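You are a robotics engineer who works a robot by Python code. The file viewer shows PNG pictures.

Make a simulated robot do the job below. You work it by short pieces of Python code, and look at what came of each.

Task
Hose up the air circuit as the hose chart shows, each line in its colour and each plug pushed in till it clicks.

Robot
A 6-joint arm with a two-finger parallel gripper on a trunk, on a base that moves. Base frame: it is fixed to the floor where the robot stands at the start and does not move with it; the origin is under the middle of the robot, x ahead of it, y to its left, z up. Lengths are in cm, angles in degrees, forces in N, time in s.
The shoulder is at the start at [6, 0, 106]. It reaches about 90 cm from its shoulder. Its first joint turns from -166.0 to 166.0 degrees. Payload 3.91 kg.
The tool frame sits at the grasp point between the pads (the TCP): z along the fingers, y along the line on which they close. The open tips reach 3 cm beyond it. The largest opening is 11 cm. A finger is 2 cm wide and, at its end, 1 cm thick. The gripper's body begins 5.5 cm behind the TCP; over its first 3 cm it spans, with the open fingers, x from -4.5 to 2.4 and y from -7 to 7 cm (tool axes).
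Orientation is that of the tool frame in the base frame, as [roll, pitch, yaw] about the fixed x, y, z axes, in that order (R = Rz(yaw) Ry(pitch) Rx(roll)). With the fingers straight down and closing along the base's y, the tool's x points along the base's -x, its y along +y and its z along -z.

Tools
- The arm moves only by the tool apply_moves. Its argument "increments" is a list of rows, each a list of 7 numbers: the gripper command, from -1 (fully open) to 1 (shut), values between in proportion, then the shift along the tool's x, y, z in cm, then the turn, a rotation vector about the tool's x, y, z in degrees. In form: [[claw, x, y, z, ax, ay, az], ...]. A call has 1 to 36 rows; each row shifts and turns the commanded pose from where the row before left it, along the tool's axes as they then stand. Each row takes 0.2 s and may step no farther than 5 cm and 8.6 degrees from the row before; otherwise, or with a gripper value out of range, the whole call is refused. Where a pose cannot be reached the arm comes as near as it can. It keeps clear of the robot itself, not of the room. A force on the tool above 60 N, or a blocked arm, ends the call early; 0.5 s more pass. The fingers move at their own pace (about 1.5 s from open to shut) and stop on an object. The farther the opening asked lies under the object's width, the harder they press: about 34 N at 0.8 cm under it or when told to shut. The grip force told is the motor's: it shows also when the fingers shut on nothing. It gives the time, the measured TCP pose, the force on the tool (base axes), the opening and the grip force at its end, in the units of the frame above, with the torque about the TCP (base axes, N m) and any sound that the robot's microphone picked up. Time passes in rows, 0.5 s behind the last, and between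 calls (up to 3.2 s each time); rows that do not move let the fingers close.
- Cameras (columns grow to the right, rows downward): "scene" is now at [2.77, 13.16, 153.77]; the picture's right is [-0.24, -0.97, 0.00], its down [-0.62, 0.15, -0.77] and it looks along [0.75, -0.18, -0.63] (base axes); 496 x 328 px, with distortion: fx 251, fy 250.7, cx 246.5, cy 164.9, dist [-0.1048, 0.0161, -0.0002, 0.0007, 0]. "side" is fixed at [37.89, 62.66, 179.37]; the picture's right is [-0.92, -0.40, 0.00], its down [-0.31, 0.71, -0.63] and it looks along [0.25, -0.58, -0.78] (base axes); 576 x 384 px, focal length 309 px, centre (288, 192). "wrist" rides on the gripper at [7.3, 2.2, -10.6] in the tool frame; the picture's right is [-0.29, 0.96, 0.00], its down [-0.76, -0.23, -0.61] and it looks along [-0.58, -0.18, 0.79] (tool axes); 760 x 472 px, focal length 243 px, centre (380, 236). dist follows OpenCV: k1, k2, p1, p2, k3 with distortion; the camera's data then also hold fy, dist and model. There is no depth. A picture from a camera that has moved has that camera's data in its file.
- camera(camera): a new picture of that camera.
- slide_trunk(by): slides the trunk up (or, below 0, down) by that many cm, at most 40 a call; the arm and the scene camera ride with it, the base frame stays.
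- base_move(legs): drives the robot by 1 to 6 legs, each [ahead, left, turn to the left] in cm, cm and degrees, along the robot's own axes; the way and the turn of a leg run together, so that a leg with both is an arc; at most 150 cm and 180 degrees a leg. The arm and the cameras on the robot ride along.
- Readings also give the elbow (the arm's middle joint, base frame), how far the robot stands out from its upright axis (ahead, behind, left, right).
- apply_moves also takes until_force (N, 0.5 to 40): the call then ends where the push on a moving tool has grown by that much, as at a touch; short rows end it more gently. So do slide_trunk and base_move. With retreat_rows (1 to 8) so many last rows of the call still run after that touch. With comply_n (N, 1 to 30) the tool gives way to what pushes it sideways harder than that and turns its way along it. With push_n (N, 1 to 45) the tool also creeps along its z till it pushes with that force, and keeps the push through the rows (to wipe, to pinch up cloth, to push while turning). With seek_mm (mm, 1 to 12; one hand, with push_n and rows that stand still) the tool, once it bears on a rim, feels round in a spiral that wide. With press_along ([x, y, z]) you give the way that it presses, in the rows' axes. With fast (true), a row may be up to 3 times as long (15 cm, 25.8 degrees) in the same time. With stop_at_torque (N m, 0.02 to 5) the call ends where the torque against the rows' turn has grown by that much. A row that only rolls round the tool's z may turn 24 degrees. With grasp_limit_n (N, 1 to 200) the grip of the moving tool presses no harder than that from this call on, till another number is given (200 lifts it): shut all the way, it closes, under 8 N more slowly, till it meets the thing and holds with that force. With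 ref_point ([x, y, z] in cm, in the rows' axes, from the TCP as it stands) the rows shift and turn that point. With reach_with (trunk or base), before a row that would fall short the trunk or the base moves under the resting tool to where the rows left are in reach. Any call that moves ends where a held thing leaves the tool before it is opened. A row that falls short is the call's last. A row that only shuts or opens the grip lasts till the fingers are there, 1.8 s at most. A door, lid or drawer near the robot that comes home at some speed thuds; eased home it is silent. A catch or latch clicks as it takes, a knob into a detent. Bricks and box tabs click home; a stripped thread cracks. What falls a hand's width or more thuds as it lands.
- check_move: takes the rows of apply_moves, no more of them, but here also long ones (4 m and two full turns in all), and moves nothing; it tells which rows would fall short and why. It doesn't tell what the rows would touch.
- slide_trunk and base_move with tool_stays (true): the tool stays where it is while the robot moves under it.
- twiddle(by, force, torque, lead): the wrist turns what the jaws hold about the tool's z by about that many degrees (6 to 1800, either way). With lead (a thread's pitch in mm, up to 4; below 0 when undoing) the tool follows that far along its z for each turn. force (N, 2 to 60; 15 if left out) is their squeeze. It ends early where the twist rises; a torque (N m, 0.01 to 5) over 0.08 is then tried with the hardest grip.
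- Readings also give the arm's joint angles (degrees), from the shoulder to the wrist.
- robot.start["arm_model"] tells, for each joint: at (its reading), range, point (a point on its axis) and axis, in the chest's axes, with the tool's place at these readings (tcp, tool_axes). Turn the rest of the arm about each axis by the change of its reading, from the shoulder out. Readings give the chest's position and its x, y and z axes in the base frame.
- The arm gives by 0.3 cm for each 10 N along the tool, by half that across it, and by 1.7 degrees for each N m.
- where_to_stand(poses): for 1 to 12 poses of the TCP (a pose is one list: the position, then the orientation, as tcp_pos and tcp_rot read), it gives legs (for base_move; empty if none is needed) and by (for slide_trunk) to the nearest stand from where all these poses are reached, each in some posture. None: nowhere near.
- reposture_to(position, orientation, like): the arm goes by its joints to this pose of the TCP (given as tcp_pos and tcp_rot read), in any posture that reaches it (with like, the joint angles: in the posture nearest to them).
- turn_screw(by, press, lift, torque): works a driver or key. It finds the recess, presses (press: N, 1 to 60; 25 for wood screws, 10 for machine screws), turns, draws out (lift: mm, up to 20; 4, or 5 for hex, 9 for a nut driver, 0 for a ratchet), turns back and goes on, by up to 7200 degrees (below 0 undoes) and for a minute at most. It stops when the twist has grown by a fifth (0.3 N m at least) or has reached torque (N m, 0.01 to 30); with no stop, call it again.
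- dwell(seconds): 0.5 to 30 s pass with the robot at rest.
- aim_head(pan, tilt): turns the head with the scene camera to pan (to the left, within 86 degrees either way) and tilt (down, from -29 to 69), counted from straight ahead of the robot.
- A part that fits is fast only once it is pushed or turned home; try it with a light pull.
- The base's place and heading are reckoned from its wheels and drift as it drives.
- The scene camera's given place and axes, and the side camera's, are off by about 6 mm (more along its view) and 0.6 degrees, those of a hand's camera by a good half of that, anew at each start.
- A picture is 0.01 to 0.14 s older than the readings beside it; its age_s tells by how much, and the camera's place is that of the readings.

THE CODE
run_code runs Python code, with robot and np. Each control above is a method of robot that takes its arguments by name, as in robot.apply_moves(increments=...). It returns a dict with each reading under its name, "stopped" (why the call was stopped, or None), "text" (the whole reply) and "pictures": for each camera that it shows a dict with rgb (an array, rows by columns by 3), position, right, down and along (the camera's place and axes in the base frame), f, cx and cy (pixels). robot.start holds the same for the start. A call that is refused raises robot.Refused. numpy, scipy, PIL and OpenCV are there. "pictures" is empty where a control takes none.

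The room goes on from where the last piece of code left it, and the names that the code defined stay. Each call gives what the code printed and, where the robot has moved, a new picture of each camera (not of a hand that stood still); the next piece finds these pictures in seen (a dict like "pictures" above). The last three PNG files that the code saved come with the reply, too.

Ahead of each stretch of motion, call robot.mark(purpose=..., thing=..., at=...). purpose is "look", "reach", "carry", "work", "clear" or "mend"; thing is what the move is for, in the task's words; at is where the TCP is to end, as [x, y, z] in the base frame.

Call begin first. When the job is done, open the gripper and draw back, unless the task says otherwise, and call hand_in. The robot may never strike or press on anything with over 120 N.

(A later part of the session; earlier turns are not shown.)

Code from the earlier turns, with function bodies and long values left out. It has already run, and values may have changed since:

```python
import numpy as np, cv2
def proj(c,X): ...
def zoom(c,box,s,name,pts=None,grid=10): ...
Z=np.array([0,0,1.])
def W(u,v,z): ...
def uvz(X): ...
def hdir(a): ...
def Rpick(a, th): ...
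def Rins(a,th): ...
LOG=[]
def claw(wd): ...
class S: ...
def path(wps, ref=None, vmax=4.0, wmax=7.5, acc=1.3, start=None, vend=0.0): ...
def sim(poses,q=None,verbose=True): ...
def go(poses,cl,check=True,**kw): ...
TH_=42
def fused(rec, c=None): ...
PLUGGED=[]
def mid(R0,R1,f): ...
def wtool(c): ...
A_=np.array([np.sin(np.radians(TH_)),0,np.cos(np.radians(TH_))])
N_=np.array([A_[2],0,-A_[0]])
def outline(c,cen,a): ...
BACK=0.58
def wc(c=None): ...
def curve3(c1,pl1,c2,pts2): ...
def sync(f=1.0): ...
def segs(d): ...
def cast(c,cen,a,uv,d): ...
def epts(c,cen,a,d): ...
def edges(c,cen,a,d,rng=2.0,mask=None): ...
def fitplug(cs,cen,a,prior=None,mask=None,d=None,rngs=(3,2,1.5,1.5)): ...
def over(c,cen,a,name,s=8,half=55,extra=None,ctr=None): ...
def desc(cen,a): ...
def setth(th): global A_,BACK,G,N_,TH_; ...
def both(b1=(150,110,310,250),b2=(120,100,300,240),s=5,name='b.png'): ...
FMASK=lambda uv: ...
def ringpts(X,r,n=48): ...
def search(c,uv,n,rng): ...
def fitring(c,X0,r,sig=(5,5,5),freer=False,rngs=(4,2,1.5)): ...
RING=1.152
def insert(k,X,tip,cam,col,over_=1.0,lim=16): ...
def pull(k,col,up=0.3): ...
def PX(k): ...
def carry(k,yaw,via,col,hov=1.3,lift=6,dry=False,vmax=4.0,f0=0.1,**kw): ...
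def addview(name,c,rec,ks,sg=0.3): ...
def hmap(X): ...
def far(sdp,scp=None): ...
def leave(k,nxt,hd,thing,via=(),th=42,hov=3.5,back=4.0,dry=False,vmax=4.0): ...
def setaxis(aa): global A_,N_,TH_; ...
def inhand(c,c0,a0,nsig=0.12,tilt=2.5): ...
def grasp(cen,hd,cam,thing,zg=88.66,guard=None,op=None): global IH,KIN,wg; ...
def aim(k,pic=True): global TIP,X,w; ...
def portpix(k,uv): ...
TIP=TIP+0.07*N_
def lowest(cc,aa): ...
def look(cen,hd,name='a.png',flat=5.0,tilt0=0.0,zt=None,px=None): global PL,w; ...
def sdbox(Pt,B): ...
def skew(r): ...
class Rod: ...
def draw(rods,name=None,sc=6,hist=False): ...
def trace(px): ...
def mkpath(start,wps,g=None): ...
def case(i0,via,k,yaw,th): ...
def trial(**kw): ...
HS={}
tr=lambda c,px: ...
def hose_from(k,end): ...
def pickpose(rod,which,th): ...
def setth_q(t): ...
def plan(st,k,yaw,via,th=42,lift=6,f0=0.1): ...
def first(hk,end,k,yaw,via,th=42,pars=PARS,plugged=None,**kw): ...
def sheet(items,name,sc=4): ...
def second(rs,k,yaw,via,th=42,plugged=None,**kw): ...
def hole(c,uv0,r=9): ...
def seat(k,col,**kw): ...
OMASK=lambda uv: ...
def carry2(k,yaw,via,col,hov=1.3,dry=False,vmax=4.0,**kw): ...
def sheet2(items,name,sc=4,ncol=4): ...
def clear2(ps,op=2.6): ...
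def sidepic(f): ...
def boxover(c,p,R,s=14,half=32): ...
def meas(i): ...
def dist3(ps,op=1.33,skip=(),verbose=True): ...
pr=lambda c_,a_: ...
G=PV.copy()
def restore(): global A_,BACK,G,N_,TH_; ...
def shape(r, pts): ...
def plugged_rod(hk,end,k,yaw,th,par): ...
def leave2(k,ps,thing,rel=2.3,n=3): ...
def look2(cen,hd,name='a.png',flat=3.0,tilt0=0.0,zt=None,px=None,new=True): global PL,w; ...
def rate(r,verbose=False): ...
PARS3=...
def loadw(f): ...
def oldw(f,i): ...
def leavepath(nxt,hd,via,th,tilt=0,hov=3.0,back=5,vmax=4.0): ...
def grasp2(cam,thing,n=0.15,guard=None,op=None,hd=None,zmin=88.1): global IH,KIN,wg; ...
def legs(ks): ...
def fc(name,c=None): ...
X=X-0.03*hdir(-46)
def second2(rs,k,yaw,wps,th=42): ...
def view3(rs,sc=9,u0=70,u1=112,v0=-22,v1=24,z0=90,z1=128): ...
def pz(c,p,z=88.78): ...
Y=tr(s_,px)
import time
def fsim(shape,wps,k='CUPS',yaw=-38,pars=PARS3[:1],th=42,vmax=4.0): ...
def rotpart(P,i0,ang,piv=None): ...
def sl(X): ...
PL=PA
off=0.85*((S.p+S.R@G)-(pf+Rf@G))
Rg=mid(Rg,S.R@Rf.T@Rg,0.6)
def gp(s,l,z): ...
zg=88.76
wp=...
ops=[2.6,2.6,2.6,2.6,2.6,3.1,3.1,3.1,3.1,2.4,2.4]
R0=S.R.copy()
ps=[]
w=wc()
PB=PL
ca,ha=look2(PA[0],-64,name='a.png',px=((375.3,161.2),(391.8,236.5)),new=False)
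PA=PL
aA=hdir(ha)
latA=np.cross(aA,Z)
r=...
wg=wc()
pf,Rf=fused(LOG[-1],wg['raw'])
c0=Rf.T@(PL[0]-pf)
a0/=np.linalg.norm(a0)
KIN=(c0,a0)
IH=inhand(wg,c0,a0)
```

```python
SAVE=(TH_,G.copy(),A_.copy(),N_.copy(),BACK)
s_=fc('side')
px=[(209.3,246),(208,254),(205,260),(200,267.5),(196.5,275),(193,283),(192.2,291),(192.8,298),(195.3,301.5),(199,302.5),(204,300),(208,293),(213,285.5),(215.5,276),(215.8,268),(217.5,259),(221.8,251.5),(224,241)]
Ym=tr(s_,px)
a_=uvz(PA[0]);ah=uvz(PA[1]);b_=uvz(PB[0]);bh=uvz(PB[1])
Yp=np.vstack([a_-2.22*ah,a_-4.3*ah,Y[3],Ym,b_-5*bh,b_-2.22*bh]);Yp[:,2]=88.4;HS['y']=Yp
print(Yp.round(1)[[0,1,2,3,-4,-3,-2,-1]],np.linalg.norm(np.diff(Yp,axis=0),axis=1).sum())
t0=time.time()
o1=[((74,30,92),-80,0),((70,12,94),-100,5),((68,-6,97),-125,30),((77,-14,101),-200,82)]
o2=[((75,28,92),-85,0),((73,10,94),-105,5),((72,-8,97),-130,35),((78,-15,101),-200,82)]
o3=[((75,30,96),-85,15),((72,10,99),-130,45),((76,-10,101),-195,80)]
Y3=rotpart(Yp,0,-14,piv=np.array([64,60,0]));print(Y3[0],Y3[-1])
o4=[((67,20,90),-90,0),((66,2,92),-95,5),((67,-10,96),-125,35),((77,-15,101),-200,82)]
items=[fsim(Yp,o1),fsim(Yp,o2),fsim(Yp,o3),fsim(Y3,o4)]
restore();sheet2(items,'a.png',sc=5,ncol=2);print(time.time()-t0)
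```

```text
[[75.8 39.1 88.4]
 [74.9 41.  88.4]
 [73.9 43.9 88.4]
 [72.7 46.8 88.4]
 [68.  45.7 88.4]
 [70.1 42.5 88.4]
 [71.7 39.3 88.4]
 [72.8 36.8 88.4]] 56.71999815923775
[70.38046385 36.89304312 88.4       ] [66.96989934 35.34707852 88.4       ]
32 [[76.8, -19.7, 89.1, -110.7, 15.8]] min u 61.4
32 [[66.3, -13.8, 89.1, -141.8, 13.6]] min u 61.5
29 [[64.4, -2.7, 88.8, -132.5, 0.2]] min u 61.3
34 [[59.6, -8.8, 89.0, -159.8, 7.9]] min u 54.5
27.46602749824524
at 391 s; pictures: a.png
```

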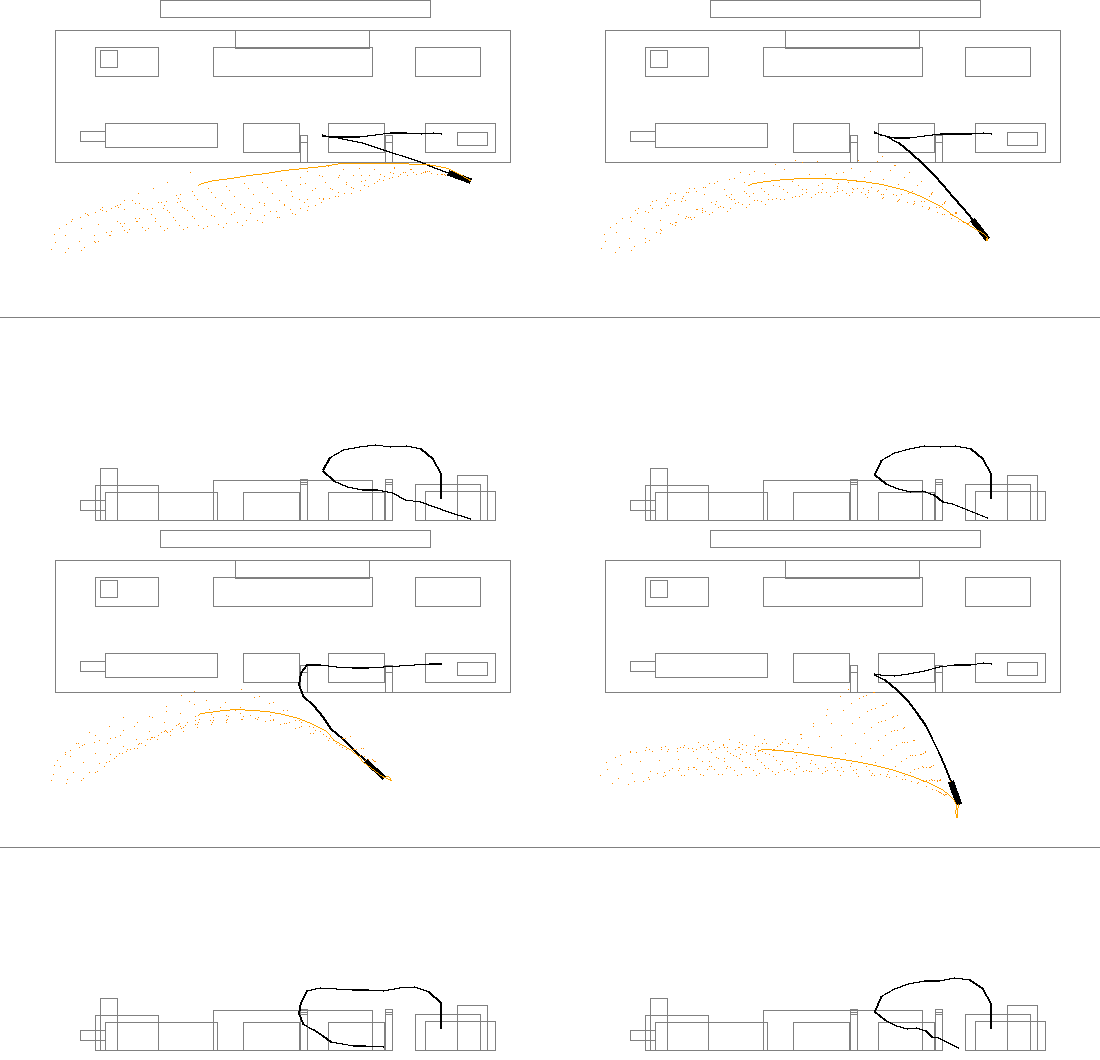

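```python
Y4=rotpart(Yp,0,-14,piv=np.array([64,60,0]));Y4=rotpart(Y4,12,2.5);print(Y4[0],Y4[-1])
t0=time.time()
o5=[((69,20,90.3),-88,0),((68.5,2,92.5),-98,5),((69,-10,96.5),-128,35),((77,-15,101),-200,82)]
o6=[((69.5,20,91.5),-92,3),((69.5,4,95),-112,20),((71,-8,98.5),-148,52),((78,-14,101),-203,84)]
items=[fsim(Y4,o5,pars=PARS3),fsim(Y4,o6,pars=PARS3)]
print([[rate(r) for r in it] for it in items])
restore();sheet2(items,'a.png',sc=6,ncol=2);print(time.time()-t0)
```

```text
[70.38046385 36.89304312 88.4       ] [68.13146241 35.59256262 88.4       ]
33 [[63.0, -11.4, 89.1, -150.9, 13.0], [62.1, -12.3, 89.0, -150.9, 7.3], [66.4, -13.0, 89.1, -143.3, 13.0], [70.0, -15.1, 89.1, -135.0, 13.8]] min u 56.3
30 [[60.0, -6.5, 89.0, -165.0, 11.2], [60.6, -7.5, 89.0, -164.3, 10.5], [63.9, -8.4, 89.1, -156.9, 11.6], [68.1, -13.4, 89.1, -142.2, 13.9]] min u 54.9
[[38, 38, 38, 38], [38, 38, 38, 38]]
62.11760711669922
at 391 s; pictures: a.png
```

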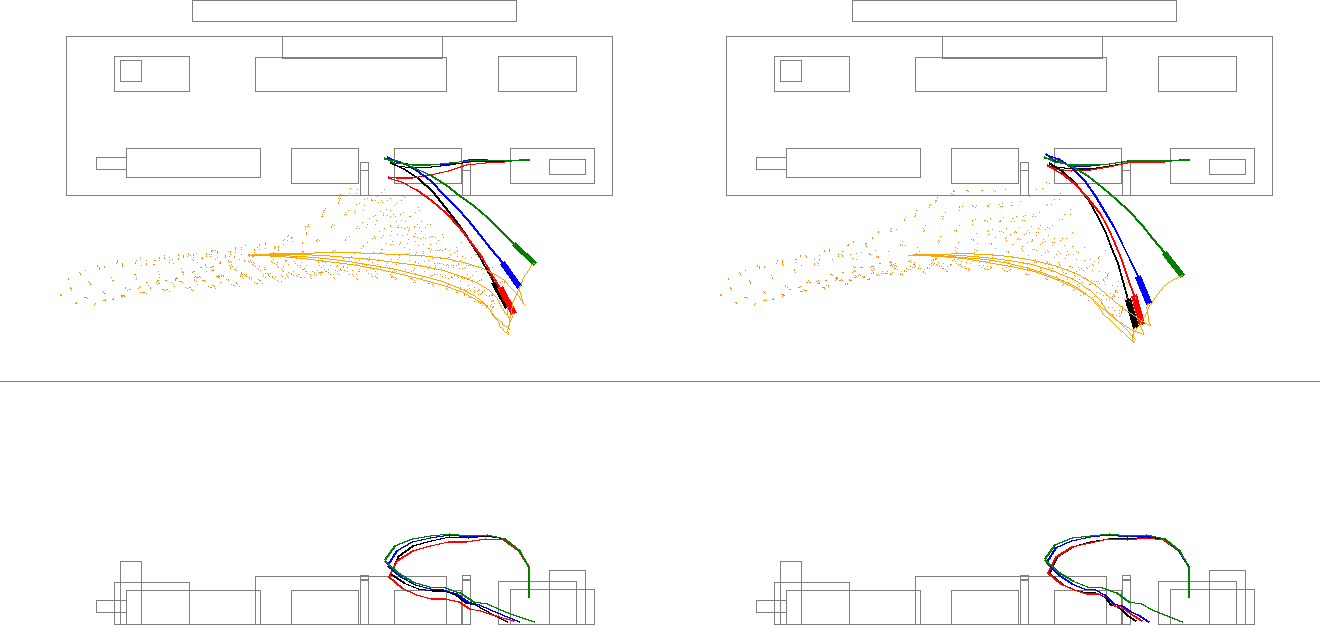

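```python
def crossings(Nn,v0):
    o=[]
    for a,b in zip(Nn[:-1],Nn[1:]):
        if (a[1]-v0)*(b[1]-v0)<0:
            f=(v0-a[1])/(b[1]-a[1]);x=a+f*(b-a);o.append((round(float(x[0]),1),round(float(x[2]),1)))
    return o
def hookrep(r):
    for v0 in(11.4,-5.5):
        c=[(i,crossings(h,v0)) for i,h in enumerate(r.hist)]
        c=[(i,x) for i,x in c if x and max(p[0] for p in x)>77]
        print('  v',v0,c[:1]+c[2:12:3]+c[-1:])
for it in items:
    for r in it[:2]: hookrep(r)
    print()
o7=[((69,20,90.3),-88,0),((68,0,92),-94,3),((68,-14,95),-115,25),((75,-19,100),-180,70),((81,-17.5,100.5),-210,87)]
it7=fsim(Y4,o7,pars=PARS3)
for r in it7: hookrep(r)
restore();sheet2([it7],'a.png',sc=6,ncol=1)
```

```text
v 11.4 [(13, [(77.4, 90.9), (70.9, 88.4)]), (15, [(81.4, 90.5), (76.6, 88.5)]), (16, [(81.6, 89.8), (79.4, 88.9)])]
  v -5.5 [(21, [(77.7, 101.7), (68.8, 88.9)]), (23, [(79.0, 102.8), (68.8, 89.2)]), (26, [(80.7, 105.0), (70.5, 90.7)]), (29, [(84.1, 103.9), (73.0, 91.7)]), (32, [(84.9, 102.2), (73.0, 91.7)]), (32, [(84.9, 102.2), (73.0, 91.7)])]
  v 11.4 [(13, [(77.3, 90.8), (70.5, 88.4)]), (15, [(80.4, 89.8), (74.7, 88.4)]), (16, [(80.8, 89.8), (77.9, 88.7)])]
  v -5.5 [(22, [(77.8, 102.4), (66.9, 89.0)]), (24, [(79.1, 103.4), (68.4, 89.4)]), (27, [(80.6, 104.8), (70.7, 91.1)]), (30, [(84.1, 102.1), (72.8, 91.3)]), (32, [(84.3, 101.5), (72.9, 91.0)])]

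  v 11.4 [(12, [(78.3, 94.6), (71.7, 88.7)]), (14, [(80.4, 93.9), (74.1, 88.4)]), (16, [(81.4, 92.8), (78.0, 89.1)])]
  v -5.5 [(18, [(77.3, 103.3), (58.9, 88.8)]), (20, [(78.9, 103.8), (59.7, 88.8)]), (23, [(80.1, 105.4), (60.1, 89.1)]), (26, [(84.0, 103.8), (63.0, 89.7)]), (29, [(84.7, 102.0), (63.8, 89.9)]), (29, [(84.7, 102.0), (63.8, 89.9)])]
  v 11.4 [(12, [(78.4, 94.2), (71.4, 88.7)]), (14, [(80.6, 93.1), (73.5, 88.4)]), (17, [(81.9, 89.9), (81.6, 89.8)]), (17, [(81.9, 89.9), (81.6, 89.8)])]
  v -5.5 [(18, [(77.3, 102.8), (58.0, 88.8)]), (20, [(78.9, 103.7), (59.0, 88.8)]), (23, [(80.3, 105.1), (59.9, 89.0)]), (26, [(83.8, 103.6), (65.6, 90.1)]), (29, [(84.6, 101.9), (67.1, 90.5)]), (29, [(84.6, 101.9), (67.1, 90.5)])]

35 [[63.6, -17.0, 88.8, -138.2, 0.2], [64.7, -17.3, 88.8, -138.1, 0.2], [72.2, -16.4, 89.1, -130.3, 15.7], [73.8, -19.7, 89.2, -121.6, 16.9]] min u 54.9
  v 11.4 []
  v -5.5 [(19, [(77.2, 97.3), (71.0, 88.8)]), (21, [(78.7, 98.1), (72.7, 88.9)]), (24, [(80.2, 99.6), (74.6, 89.5)]), (27, [(80.2, 102.1), (75.5, 90.9)]), (30, [(80.9, 103.8), (75.3, 92.2)]), (34, [(83.0, 99.9), (75.2, 89.7)])]
  v 11.4 []
  v -5.5 [(19, [(77.2, 96.9), (69.1, 88.8)]), (21, [(78.7, 97.7), (70.9, 89.0)]), (24, [(79.9, 98.9), (73.5, 89.0)]), (27, [(80.2, 101.3), (75.1, 90.2)]), (30, [(81.0, 103.6), (75.9, 92.1)]), (34, [(82.9, 99.9), (76.2, 89.7)])]
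  v 11.4 []
  v -5.5 [(19, [(77.3, 97.7), (73.5, 88.9)]), (21, [(79.0, 98.9), (74.4, 89.7)]), (24, [(81.9, 101.0), (76.4, 92.0)]), (27, [(83.1, 103.9), (79.7, 93.6)]), (30, [(84.6, 105.6), (81.0, 94.4)]), (34, [(85.8, 103.8), (81.1, 93.8)])]
  v 11.4 []
  v -5.5 [(19, [(77.3, 97.1), (69.9, 89.0)]), (21, [(78.9, 97.8), (71.6, 89.3)]), (24, [(80.5, 100.3), (73.7, 90.9)]), (27, [(83.1, 103.6), (78.8, 93.3)]), (30, [(85.3, 105.0), (81.6, 93.9)]), (34, [(85.9, 102.7), (82.2, 94.0)])]
at 391 s; pictures: a.png
```

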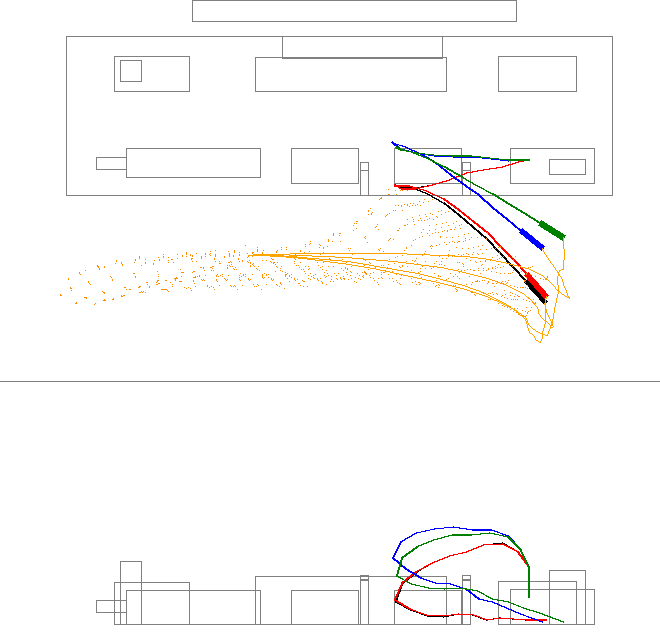

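```python
restore()
g0=S.p+S.R@G;print(uvz(g0))
z1=g0[2]+0.17
Rr=lambda h,t=0.6: Rpick(h,TH_+t)
wps=[(W(74.6,36.8,z1),Rr(-69)),(W(72.3,35.6,z1),Rr(-74.5)),(W(70.3,34.2,z1),Rr(-80))]
ps=path(wps,vmax=1.8,acc=0.7,wmax=5)
for p,R in ps: print(uvz(p+R@G).round(2))
dist3(ps);sim(ps)
robot.mark(purpose="carry",thing="yellow hose plug to GRIPPER CUPS",at=list(ps[-1][0]))
r=go(ps,1.0)
w=wc();zoom(w,(300,100,470,270),5,'a.png');zoom(fc('side'),(180,200,280,320),8,'b.png')
```

```text
[76.35601619 37.67495259 88.82971737]
[75.94 37.47 88.89]
[74.88 36.94 88.99]
[73.22 36.11 89.  ]
[71.61 35.16 89.  ]
[70.66 34.48 89.  ]
[70.3 34.2 89. ]
body/fingers/cam (dist,pose,box) [(3.81, 0, 2), (0.26, 0, 0), (13.18, 0, 2)]
sim n 6 ok True min [-44.  52.  57. -44.  86. -61.] max [-43.  56.  65. -38.  93. -48.] step [0. 1. 2. 2. 2. 3.] end [-43.  52.  65. -38.  93. -48.]
sim n 6 ok True min [-44.  52.  57. -44.  86. -61.] max [-43.  56.  65. -38.  93. -48.] step [0. 1. 2. 2. 2. 3.] end [-43.  52.  65. -38.  93. -48.]
#142 t392.9 tcp(uvz) [70.12 35.62 91.07] err [ 0.07 -0.02 -0.14] [-0.   0.2 -0.2] F [-0.2  0.   0.2] T [-0.01  0.04  0.02] w 1.35 34.1 q [-43.1  52.1  64.8 -37.6  93.1 -48.2] chestz 98.27 stop: None ["joints allow a turn about the tool's z of: [220.0, -120.0]", 'stops so far: 1, the hardest at 64 N']
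at 393 s; pictures: scene, wrist, side, a.png, b.png
```

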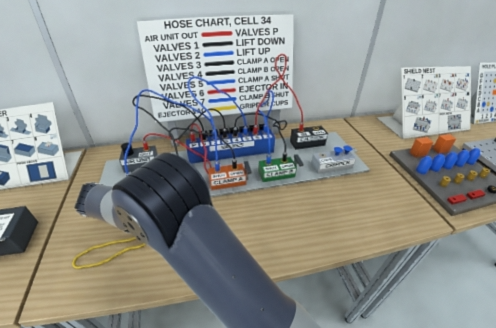

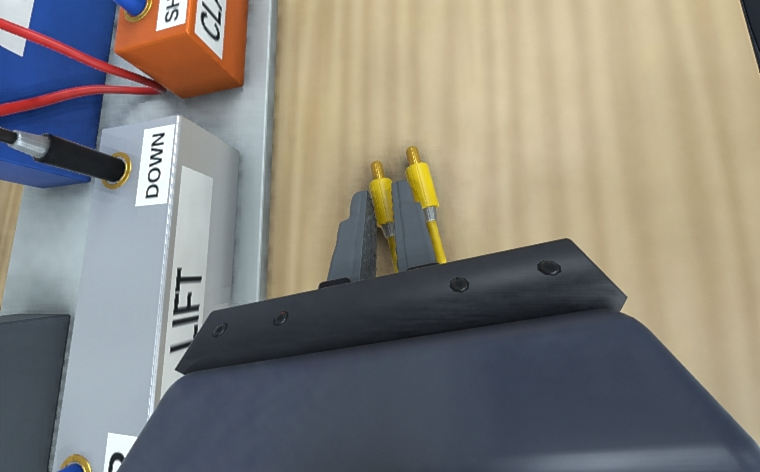

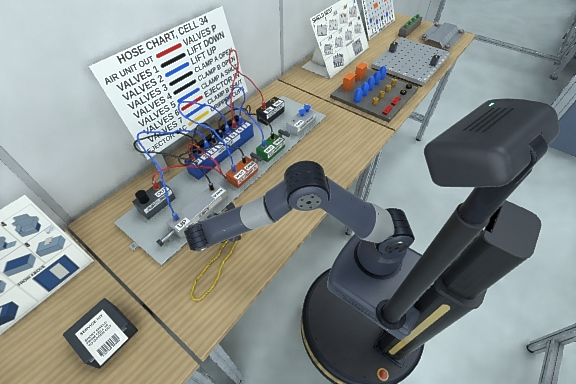

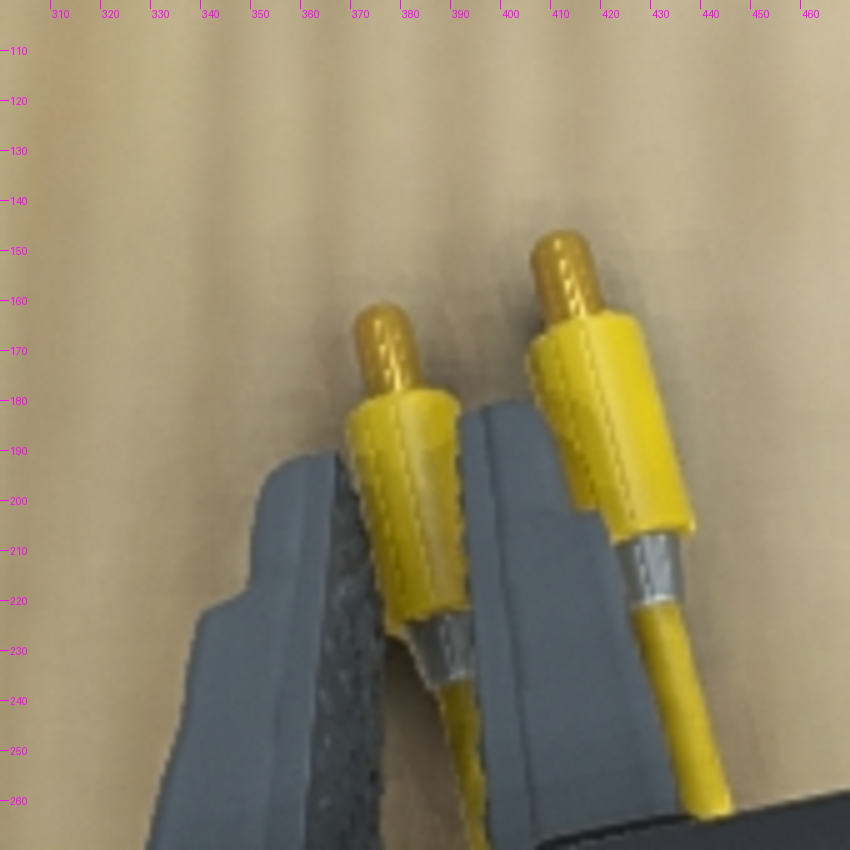

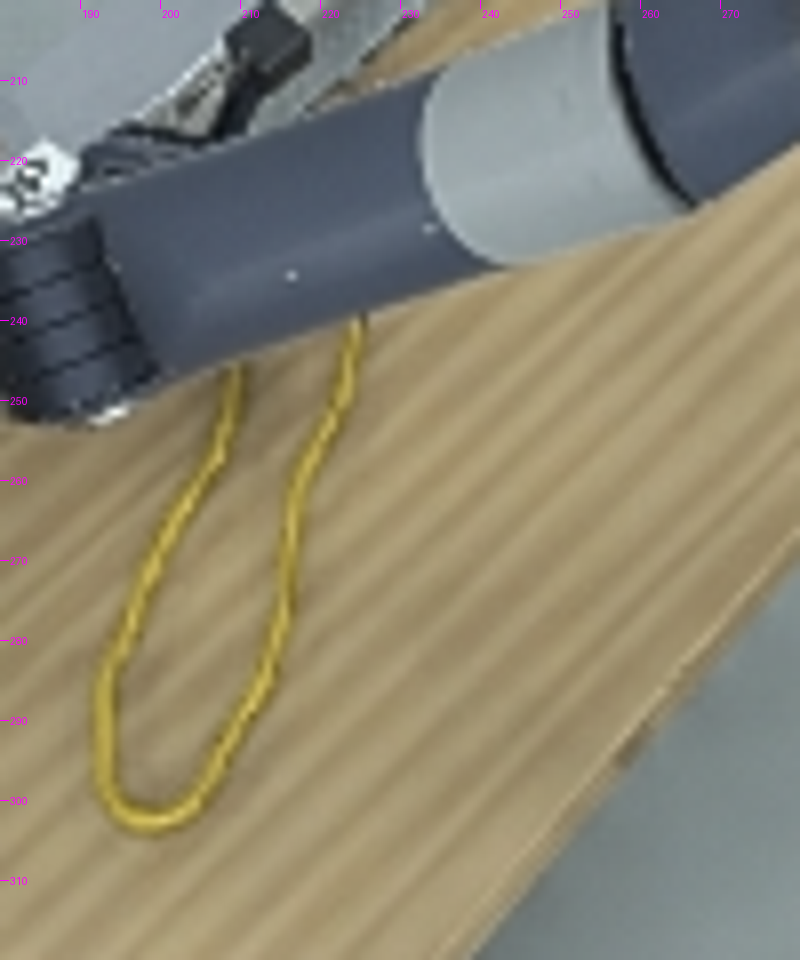

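```python
yaw=-38;k='CUPS'
Ri=Rins(yaw,TH_);end=PX(k)+Z*1.3-Ri@(IH[2]-G)
wps=[(W(69.7,28,89.7),Rr(-83))]+[(W(*p),Rr(h,t)) for p,h,t in [((69,20,90.5),-88,0),((68.5,2,92.7),-98,5),((69,-10,96.5),-128,35),((77,-15,101),-200,82)]]+[(end+Z*1.7+W(-1.2,0.2,0)-W(0,0,0),Ri),(end,Ri)]
ps=path(wps,vmax=3.0)
for p,R in ps: print(uvz(p+R@G).round(1),uvz(p+R@IH[2]).round(1),uvz(p+R@np.array([7.3,2.2,-10.6])).round(1))
dist3(ps[3:]);dist3(ps[-8:]);sim(ps);print(len(ps))
dist3([(PX(k)+Z*1.85-Ri@G,Ri)],2.3)
```

```text
[70.2 33.4 89.1] [70.8 30.2 89.3] [ 67.3  37.2 103.9]
[70.  31.3 89.3] [70.5 28.1 89.6] [ 67.2  35.2 104.1]
[69.7 28.4 89.7] [70.1 25.1 89.9] [ 67.   32.3 104.4]
[69.4 25.4 90. ] [69.7 22.1 90.2] [ 66.9  29.5 104.7]
[69.2 22.4 90.3] [69.4 19.1 90.5] [ 66.7  26.7 105. ]
[69.  19.4 90.6] [69.1 16.1 90.8] [ 66.6  23.8 105.3]
[68.8 16.5 90.9] [68.9 13.2 91.1] [ 66.6  20.8 105.6]
[68.7 13.5 91.2] [68.7 10.2 91.4] [ 66.5  17.7 106. ]
[68.6 10.6 91.5] [68.5  7.3 91.7] [ 66.5  14.6 106.3]
[68.6  7.6 91.8] [68.3  4.4 92. ] [ 66.6  11.5 106.7]
[68.5  4.7 92.2] [68.2  1.4 92.3] [ 66.6   8.4 107.2]
[68.5  1.8 92.7] [68.  -1.4 92.7] [ 66.8   5.2 107.8]
[68.5 -0.9 93.4] [67.8 -4.1 93.1] [ 66.9   1.6 108.6]
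[68.6 -3.4 94. ] [67.6 -6.5 93.5] [ 66.8  -2.2 109.4]
[68.7 -5.5 94.7] [67.5 -8.4 93.8] [ 66.5  -5.5 110. ]
[68.7 -7.2 95.3] [ 67.3 -10.   94.1] [ 66.   -8.4 110.5]
[68.9 -8.8 95.9] [ 67.3 -11.3  94.4] [ 65.3 -10.9 110.9]
[ 69.  -10.   96.5] [ 67.3 -12.2  94.8] [ 64.3 -12.4 111.1]
[ 69.2 -10.8  97.1] [ 67.4 -12.8  95.2] [ 63.3 -13.  111.2]
[ 69.5 -11.4  97.6] [ 67.6 -13.2  95.6] [ 62.4 -13.3 111.3]
[ 69.9 -11.9  98.2] [ 68.  -13.4  96. ] [ 61.6 -13.3 111.2]
[ 70.4 -12.4  98.7] [ 68.5 -13.6  96.4] [ 61.1 -13.1 111.1]
[ 71.  -12.8  99.2] [ 69.2 -13.8  96.7] [ 60.7 -12.7 110.8]
[ 71.7 -13.1  99.7] [ 70.  -13.9  97. ] [ 60.6 -12.1 110.5]
[ 72.5 -13.4 100.1] [ 70.9 -14.   97.3] [ 60.7 -11.5 110.1]
[ 73.3 -13.7 100.4] [ 71.9 -14.1  97.5] [ 61.1 -10.7 109.5]
[ 74.3 -14.1 100.7] [ 73.1 -14.2  97.7] [ 61.8  -9.9 109. ]
[ 75.4 -14.4 100.9] [ 74.4 -14.4  97.8] [ 62.8  -9.1 108.3]
[ 76.6 -14.9 101. ] [ 75.9 -14.7  97.8] [ 64.2  -8.3 107.6]
[ 78.3 -15.3 100.9] [ 77.8 -15.   97.7] [ 66.3  -7.4 106.8]
[ 80.7 -15.7 100.7] [ 80.3 -15.5  97.5] [ 69.4  -6.3 105.8]
[ 83.5 -16.1 100.2] [ 83.3 -16.   97. ] [ 73.1  -5.4 104.7]
[ 85.  -16.4  99. ] [ 84.8 -16.2  95.8] [ 74.8  -5.6 103.4]
[ 85.4 -16.4  98.3] [ 85.2 -16.3  95.1] [ 75.1  -5.6 102.7]
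body/fingers/cam (dist,pose,box) [(4.64, 7, 7), (1.34, 0, 0), (6.13, 30, 9)]
body/fingers/cam (dist,pose,box) [(6.19, 7, 9), (1.86, 7, 11), (6.13, 7, 9)]
sim n 34 ok True min [-43.  24.  65. -44.  30. -73.] max [33. 52. 91. 11. 93. 30.] step [ 6.  4.  4. 13.  5. 18.] end [ 23.  36.  75. -21.  30.  30.]
34
body/fingers/cam (dist,pose,box) [(3.49, 0, 9), (0.51, 0, 6), (4.05, 0, 9)]
at 393 s; pictures: none, as the robot has not moved
```

```python
robot.mark(purpose="carry",thing="yellow hose plug to GRIPPER CUPS",at=list(ps[-1][0]))
r=go(ps,1.0)
aim('CUPS');both((200,90,360,240),(200,90,380,260))
```

```text
sim n 34 ok True min [-43.  24.  65. -44.  30. -73.] max [33. 52. 91. 11. 93. 30.] step [ 6.  4.  4. 13.  5. 18.] end [ 23.  36.  75. -21.  30.  30.]
#143 t400.2 tcp(uvz) [ 83.63 -15.1   99.71] err [-0.04 -0.01 -0.1 ] [-0.2  0.2  0. ] F [-0.4  1.2 -0.6] T [-0.03  0.02 -0.01] w 1.35 34.0 q [ 22.6  35.9  74.8 -21.6  29.9  30.4] chestz 98.32 stop: None ["joints allow a turn about the tool's z of: [140.0, -200.0]", 'stops so far: 1, the hardest at 64 N']
in hand: centre s 0.49 n 0.25 | tip s 3.25 n 0.32 y -0.02 | angle 43.9 yaw -0.7 rms 0.52
port [ 85.19 -16.34  93.77] vs map [-0.   -0.06  0.01] r 1.118 n 48 tip [ 85.23 -16.35  94.97] G [ 85.4  -16.5   98.23]
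at 400 s; pictures: scene, wrist, side, a.png, b.png
```

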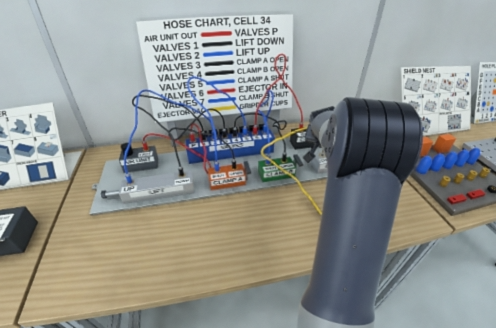

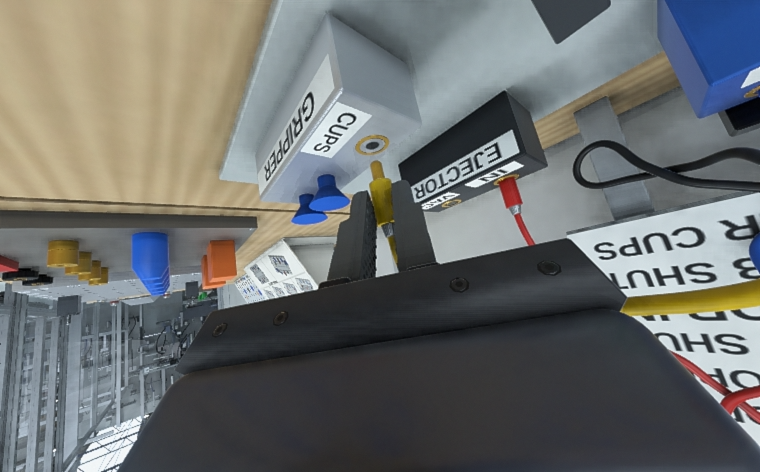

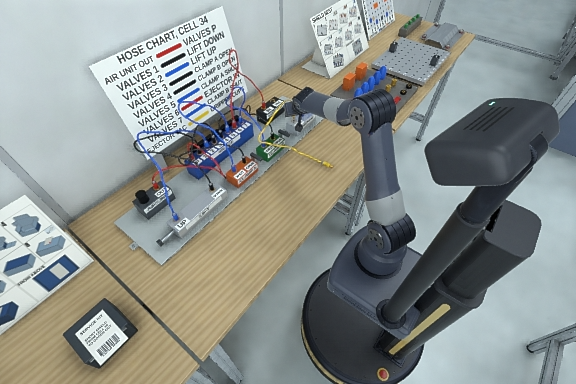

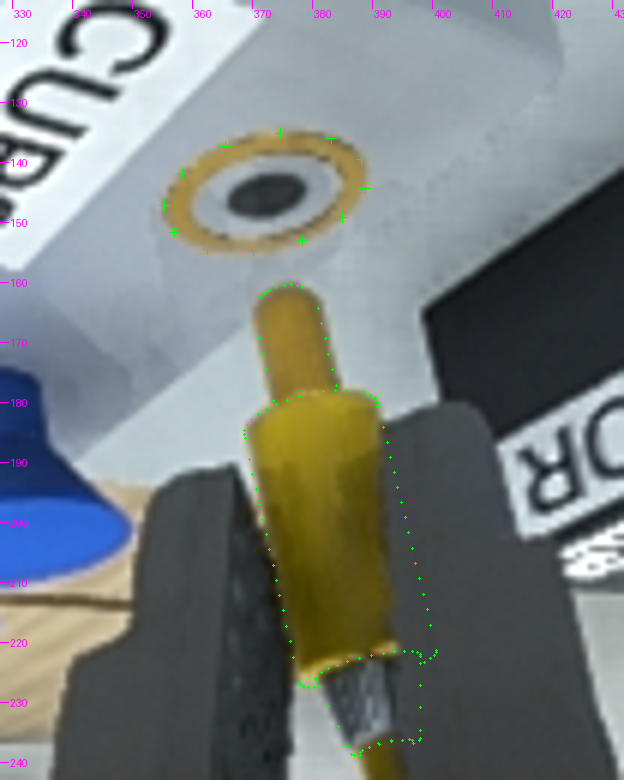

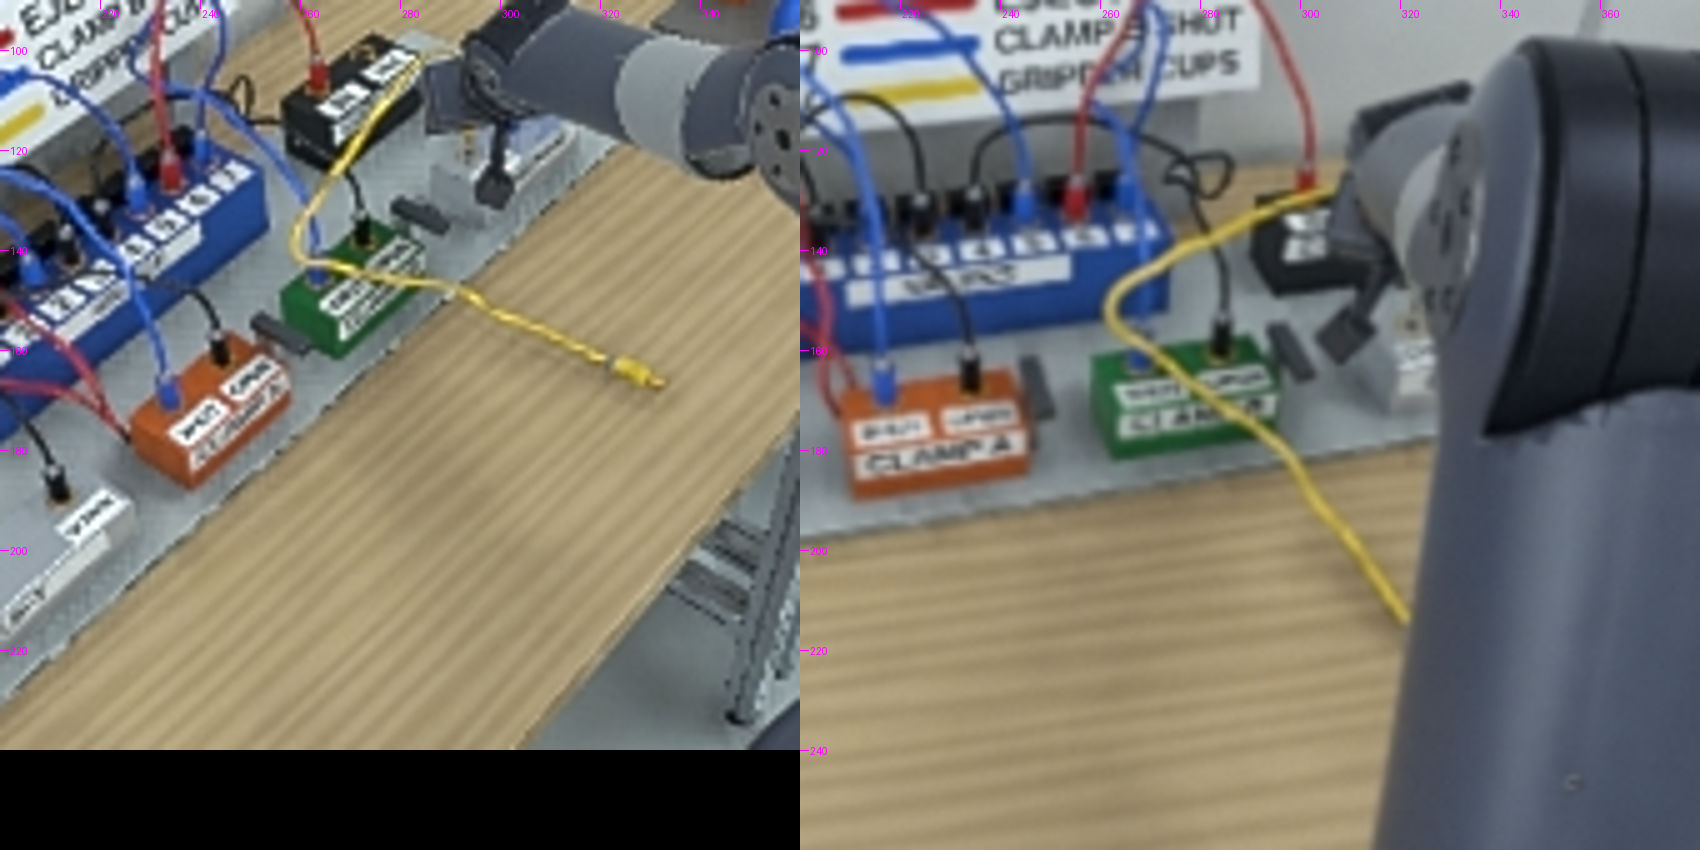

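```python
r=seat('CUPS','yellow',over_=0.75)
print(PLUGGED)
```

```text
shift [-0.16  0.1   0.  ] height 1.2
sim n 12 ok True min [ 23.  36.  75. -25.  25.  30.] max [ 23.  38.  77. -22.  30.  35.] step [0. 0. 0. 0. 1. 0.] end [ 23.  38.  77. -25.  25.  35.]
#144 t402.6 tcp(uvz) [ 83.3  -15.1   98.42] err [0. 0. 0.] [0. 0. 0.] F [-0.9  0.1  3. ] T [-0.07 -0.02  0.  ] w 1.35 34.4 q [ 22.6  36.4  76.5 -23.6  27.5  32.5] chestz 98.3 stop: stopped in row 9: the force on the tool changed by as much as was asked; the commanded pose now lies on the row's line, as far along as the tool got ["joints allow a turn about the tool's z of: [140.0, -200.0]", 'stops so far: 1, the hardest at 64 N', "stopped in row 9: the force on the tool changed by as much as was asked; the commanded pose now lies on the row's line, as far along as the tool got"]
short of seat by 1.3
['P', 'OUT', 'DOWN', 'V1', 'UP', 'V2', 'AO', 'V3', 'BO', 'V4', 'AS', 'V5', 'IN', 'V6', 'BS', 'V7']
at 403 s; pictures: scene, wrist, side, a.png
```

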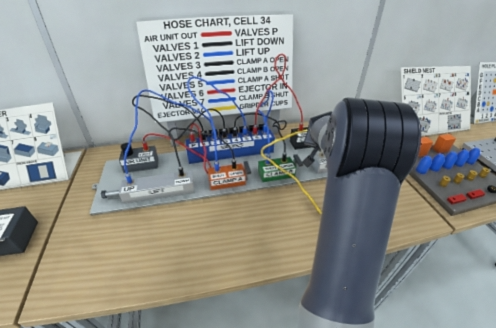

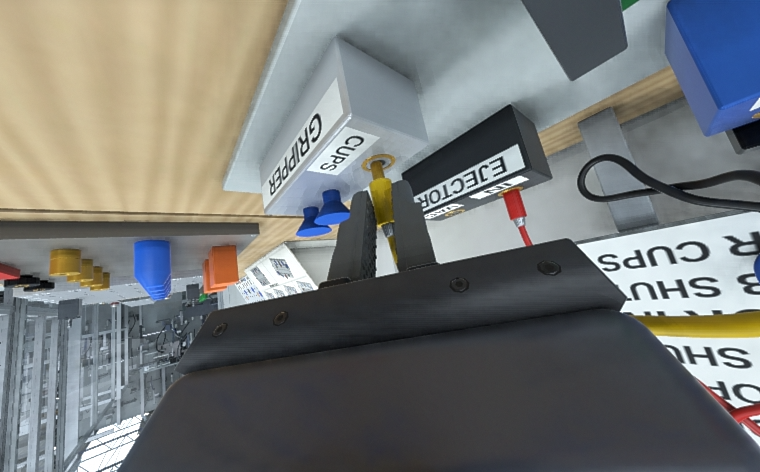

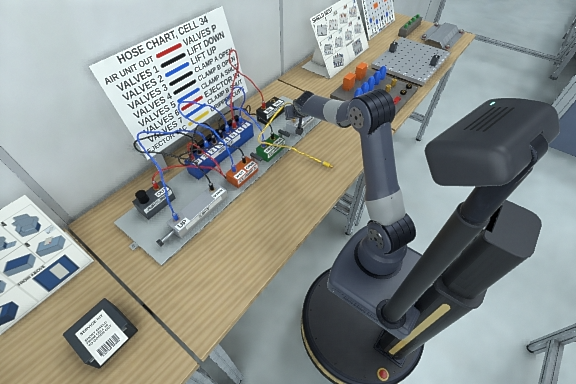

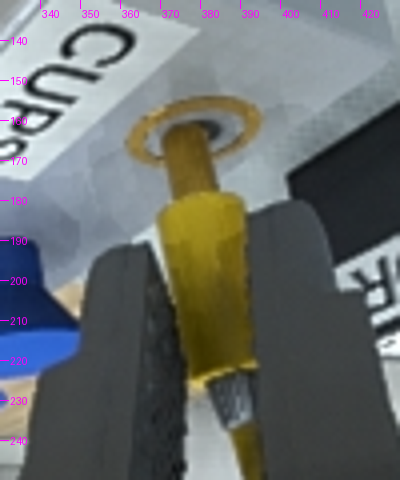

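```python
w_h=w;X_h=X.copy();TIP_h=TIP.copy()
w=wc();pf,Rf=fused(LOG[-1],w['raw'])
X2,rr,n=fitring(w,X_h,RING,sig=(0.004,0.3,0.3),rngs=(4,3,2,1.5),freer=True)
cc,aa,tip=inhand(w,*KIN)
print('ring',uvz(X2).round(3),rr,n,'hover',uvz(X_h).round(3))
print('ring in tool: s,n,y',((Rf.T@(X2-pf)-G)@A_).round(3),((Rf.T@(X2-pf)-G)@N_).round(3),(Rf.T@(X2-pf))[1].round(3))
print('TIP  in tool: s,n,y',((TIP-G)@A_).round(3),((TIP-G)@N_).round(3),TIP[1].round(3))
print(proj(w,X2[None]),proj(w,(pf+Rf@TIP)[None]),proj(w,(pf+Rf@tip)[None]))
zoom(w,(356,146,402,186),22,'a.png')
over(wtool(w),cc,aa,'b.png',s=14,half=30,ctr=(380,170),extra=proj(w,ringpts(X2,rr,12)))
print(uvz(S.p).round(3),uvz(S.pm).round(3),uvz(pf).round(3),LOG[-1]['r']['wrist_force'],LOG[-1]['r']['torque'])
```

```text
in hand: centre s 0.45 n 0.37 | tip s 3.21 n 0.41 y 0.00 | angle 43.0 yaw -0.8 rms 0.46
ring [ 85.193 -16.379  93.663] 1.1258634886092742 43 hover [ 85.193 -16.342  93.767]
ring in tool: s,n,y 3.285 -0.042 0.145
TIP  in tool: s,n,y 3.26 0.228 0.038
[378.64729774 163.62727245] [376.21943681 162.64653791] [375.18577538 162.37901487]
[ 83.5   -14.987  98.42 ] [ 83.296 -15.097  98.42 ] [ 83.33  -15.074  98.423] [-0.9, 0.3, 3.0] [-0.07, 0.0, 0.0]
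at 403 s; pictures: a.png, b.png
```

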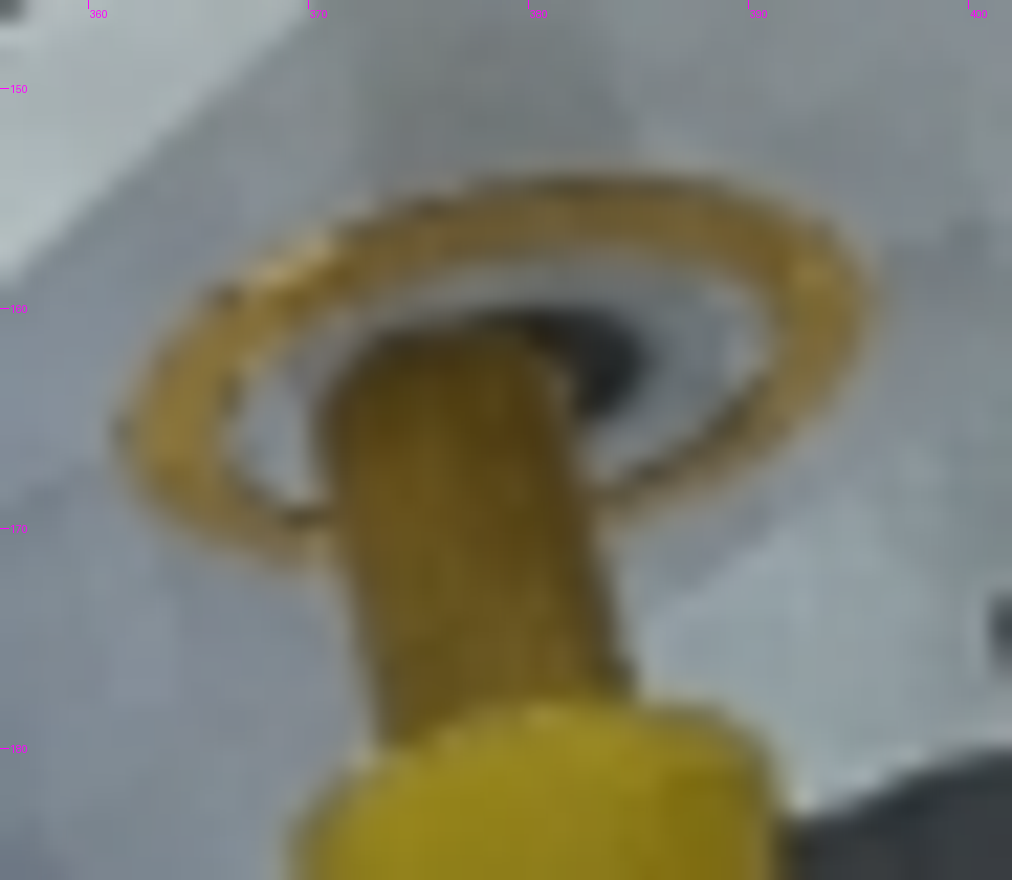

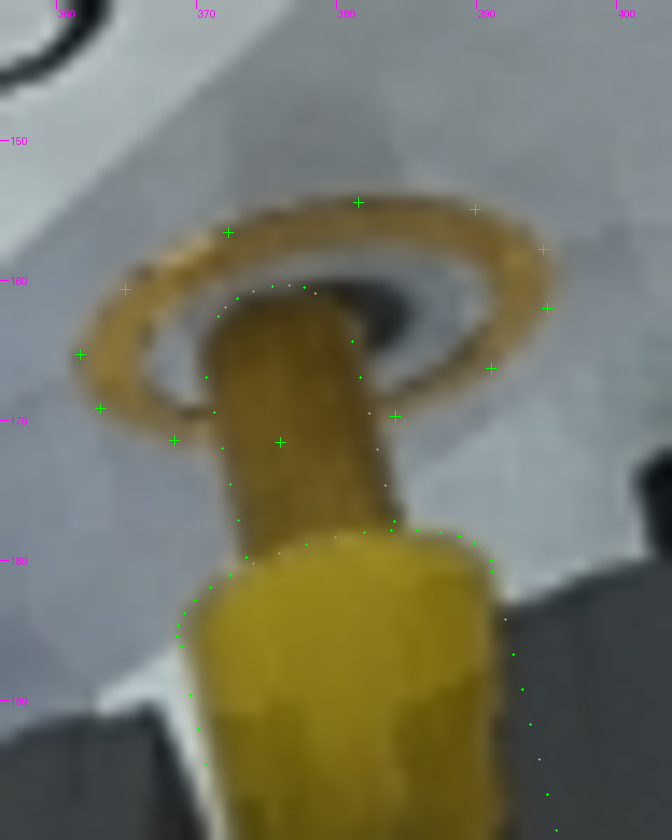

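```python
robot.mark(purpose="mend",thing="yellow hose plug, off the rim of GRIPPER CUPS",at=list(S.p+Z*0.4))
r=go([(S.p+Z*0.4,S.R)],1.0,check=False)
w=wc();pf,Rf=fused(LOG[-1],w['raw'])
X2,rr,n=fitring(w,X_h,RING,sig=(0.004,0.3,0.3),rngs=(4,3,2,1.5),freer=True)
cc,aa,tip=inhand(w,*KIN)
def tsn(X): 
    x=Rf.T@(X-pf);return np.array([(x-G)@A_,(x-G)@N_,x[1]]).round(3)
print('ring',uvz(X2).round(3),rr,n,'in tool',tsn(X2),'TIP',tsn(pf+Rf@TIP))
print(uvz(S.p).round(3),uvz(S.pm).round(3),uvz(pf).round(3))
zoom(w,(356,140,402,186),20,'a.png')
```

```text
#145 t403.1 tcp(uvz) [ 83.4  -15.2   98.61] err [-0.1  -0.22 -0.21] [0.1 0.4 0.3] F [0.1 0.  0.1] T [0.   0.   0.03] w 1.35 34.4 q [ 22.9  36.3  75.8 -21.7  28.7  30.6] chestz 98.31 stop: None ["joints allow a turn about the tool's z of: [140.0, -200.0]", 'stops so far: 1, the hardest at 64 N']
in hand: centre s 0.54 n 0.19 | tip s 3.29 n 0.44 y 0.01 | angle 47.5 yaw 0.0 rms 0.53
ring [ 85.193 -16.361  93.736] 1.1151867209846282 43 in tool [3.425 0.062 0.237] TIP [3.26  0.228 0.038]
[ 83.5   -14.987  98.82 ] [ 83.404 -15.204  98.61 ] [ 83.397 -15.248  98.665]
at 403 s; pictures: scene, wrist, side, a.png
```

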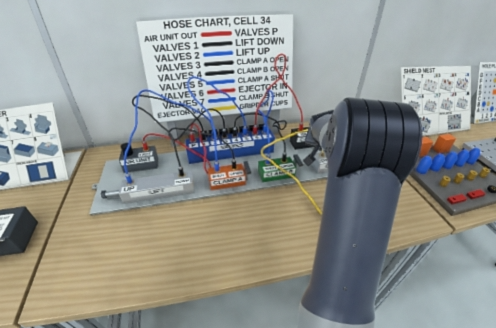

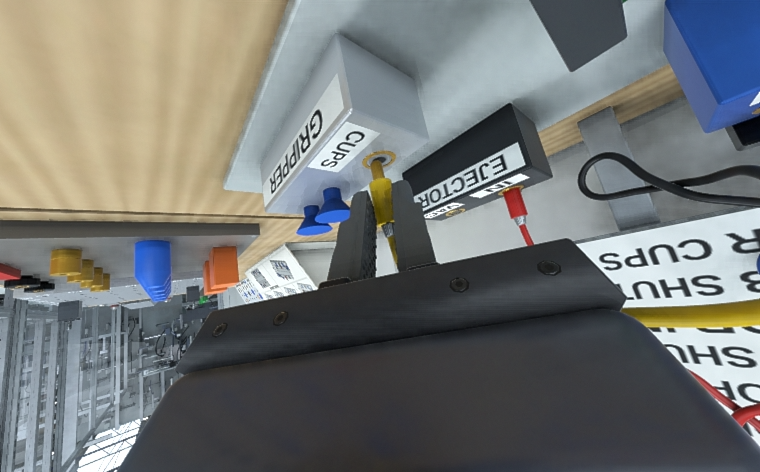

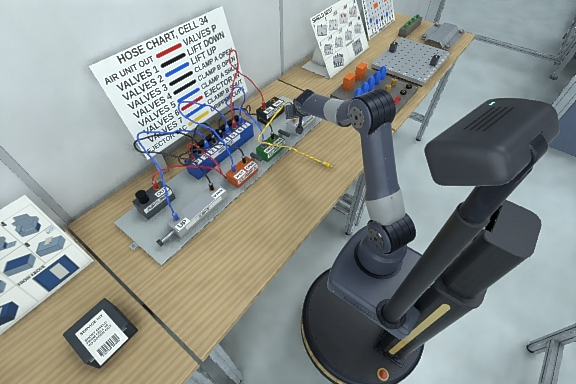

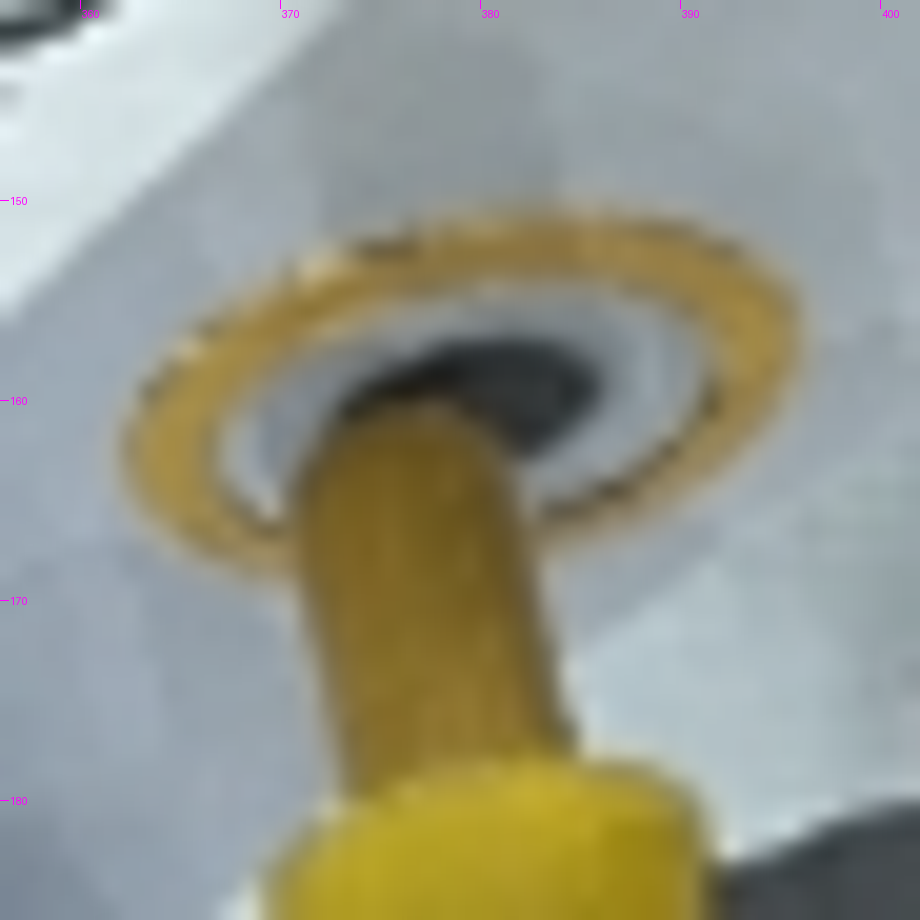

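```python
d=X2-(pf+Rf@(TIP-0.12*N_));d[2]=0;print(uvz(d).round(3))
robot.mark(purpose="mend",thing="yellow hose plug over GRIPPER CUPS",at=list(S.p+d))
r=go([(S.p+d,S.R)],1.0,check=False)
w=wc();pf,Rf=fused(LOG[-1],w['raw'])
X2,rr,n=fitring(w,X_h,RING,sig=(0.004,0.3,0.3),rngs=(4,3,2,1.5),freer=True)
print('ring',uvz(X2).round(3),rr,n,'in tool',tsn(X2),'TIP',tsn(pf+Rf@TIP))
print(uvz(S.p).round(3),uvz(S.pm).round(3),uvz(pf).round(3))
zoom(w,(356,140,402,186),20,'a.png')
```

```text
[0.157 0.13  0.   ]
#146 t403.8 tcp(uvz) [ 83.54 -15.    98.55] err [-0.12 -0.14 -0.27] [0.1 0.3 0.2] F [ 0.   0.2 -1.3] T [ 0.   -0.01  0.02] w 1.35 34.0 q [ 22.6  36.4  75.7 -22.   28.8  31.1] chestz 98.31 stop: None ["joints allow a turn about the tool's z of: [140.0, -200.0]", 'stops so far: 1, the hardest at 64 N']
ring [ 85.193 -16.203  93.74 ] 1.1087656121140037 43 in tool [3.46  0.169 0.   ] TIP [3.26  0.228 0.038]
[ 83.657 -14.857  98.82 ] [ 83.538 -14.996  98.55 ] [ 83.621 -14.966  98.7  ]
at 404 s; pictures: scene, wrist, side, a.png
```

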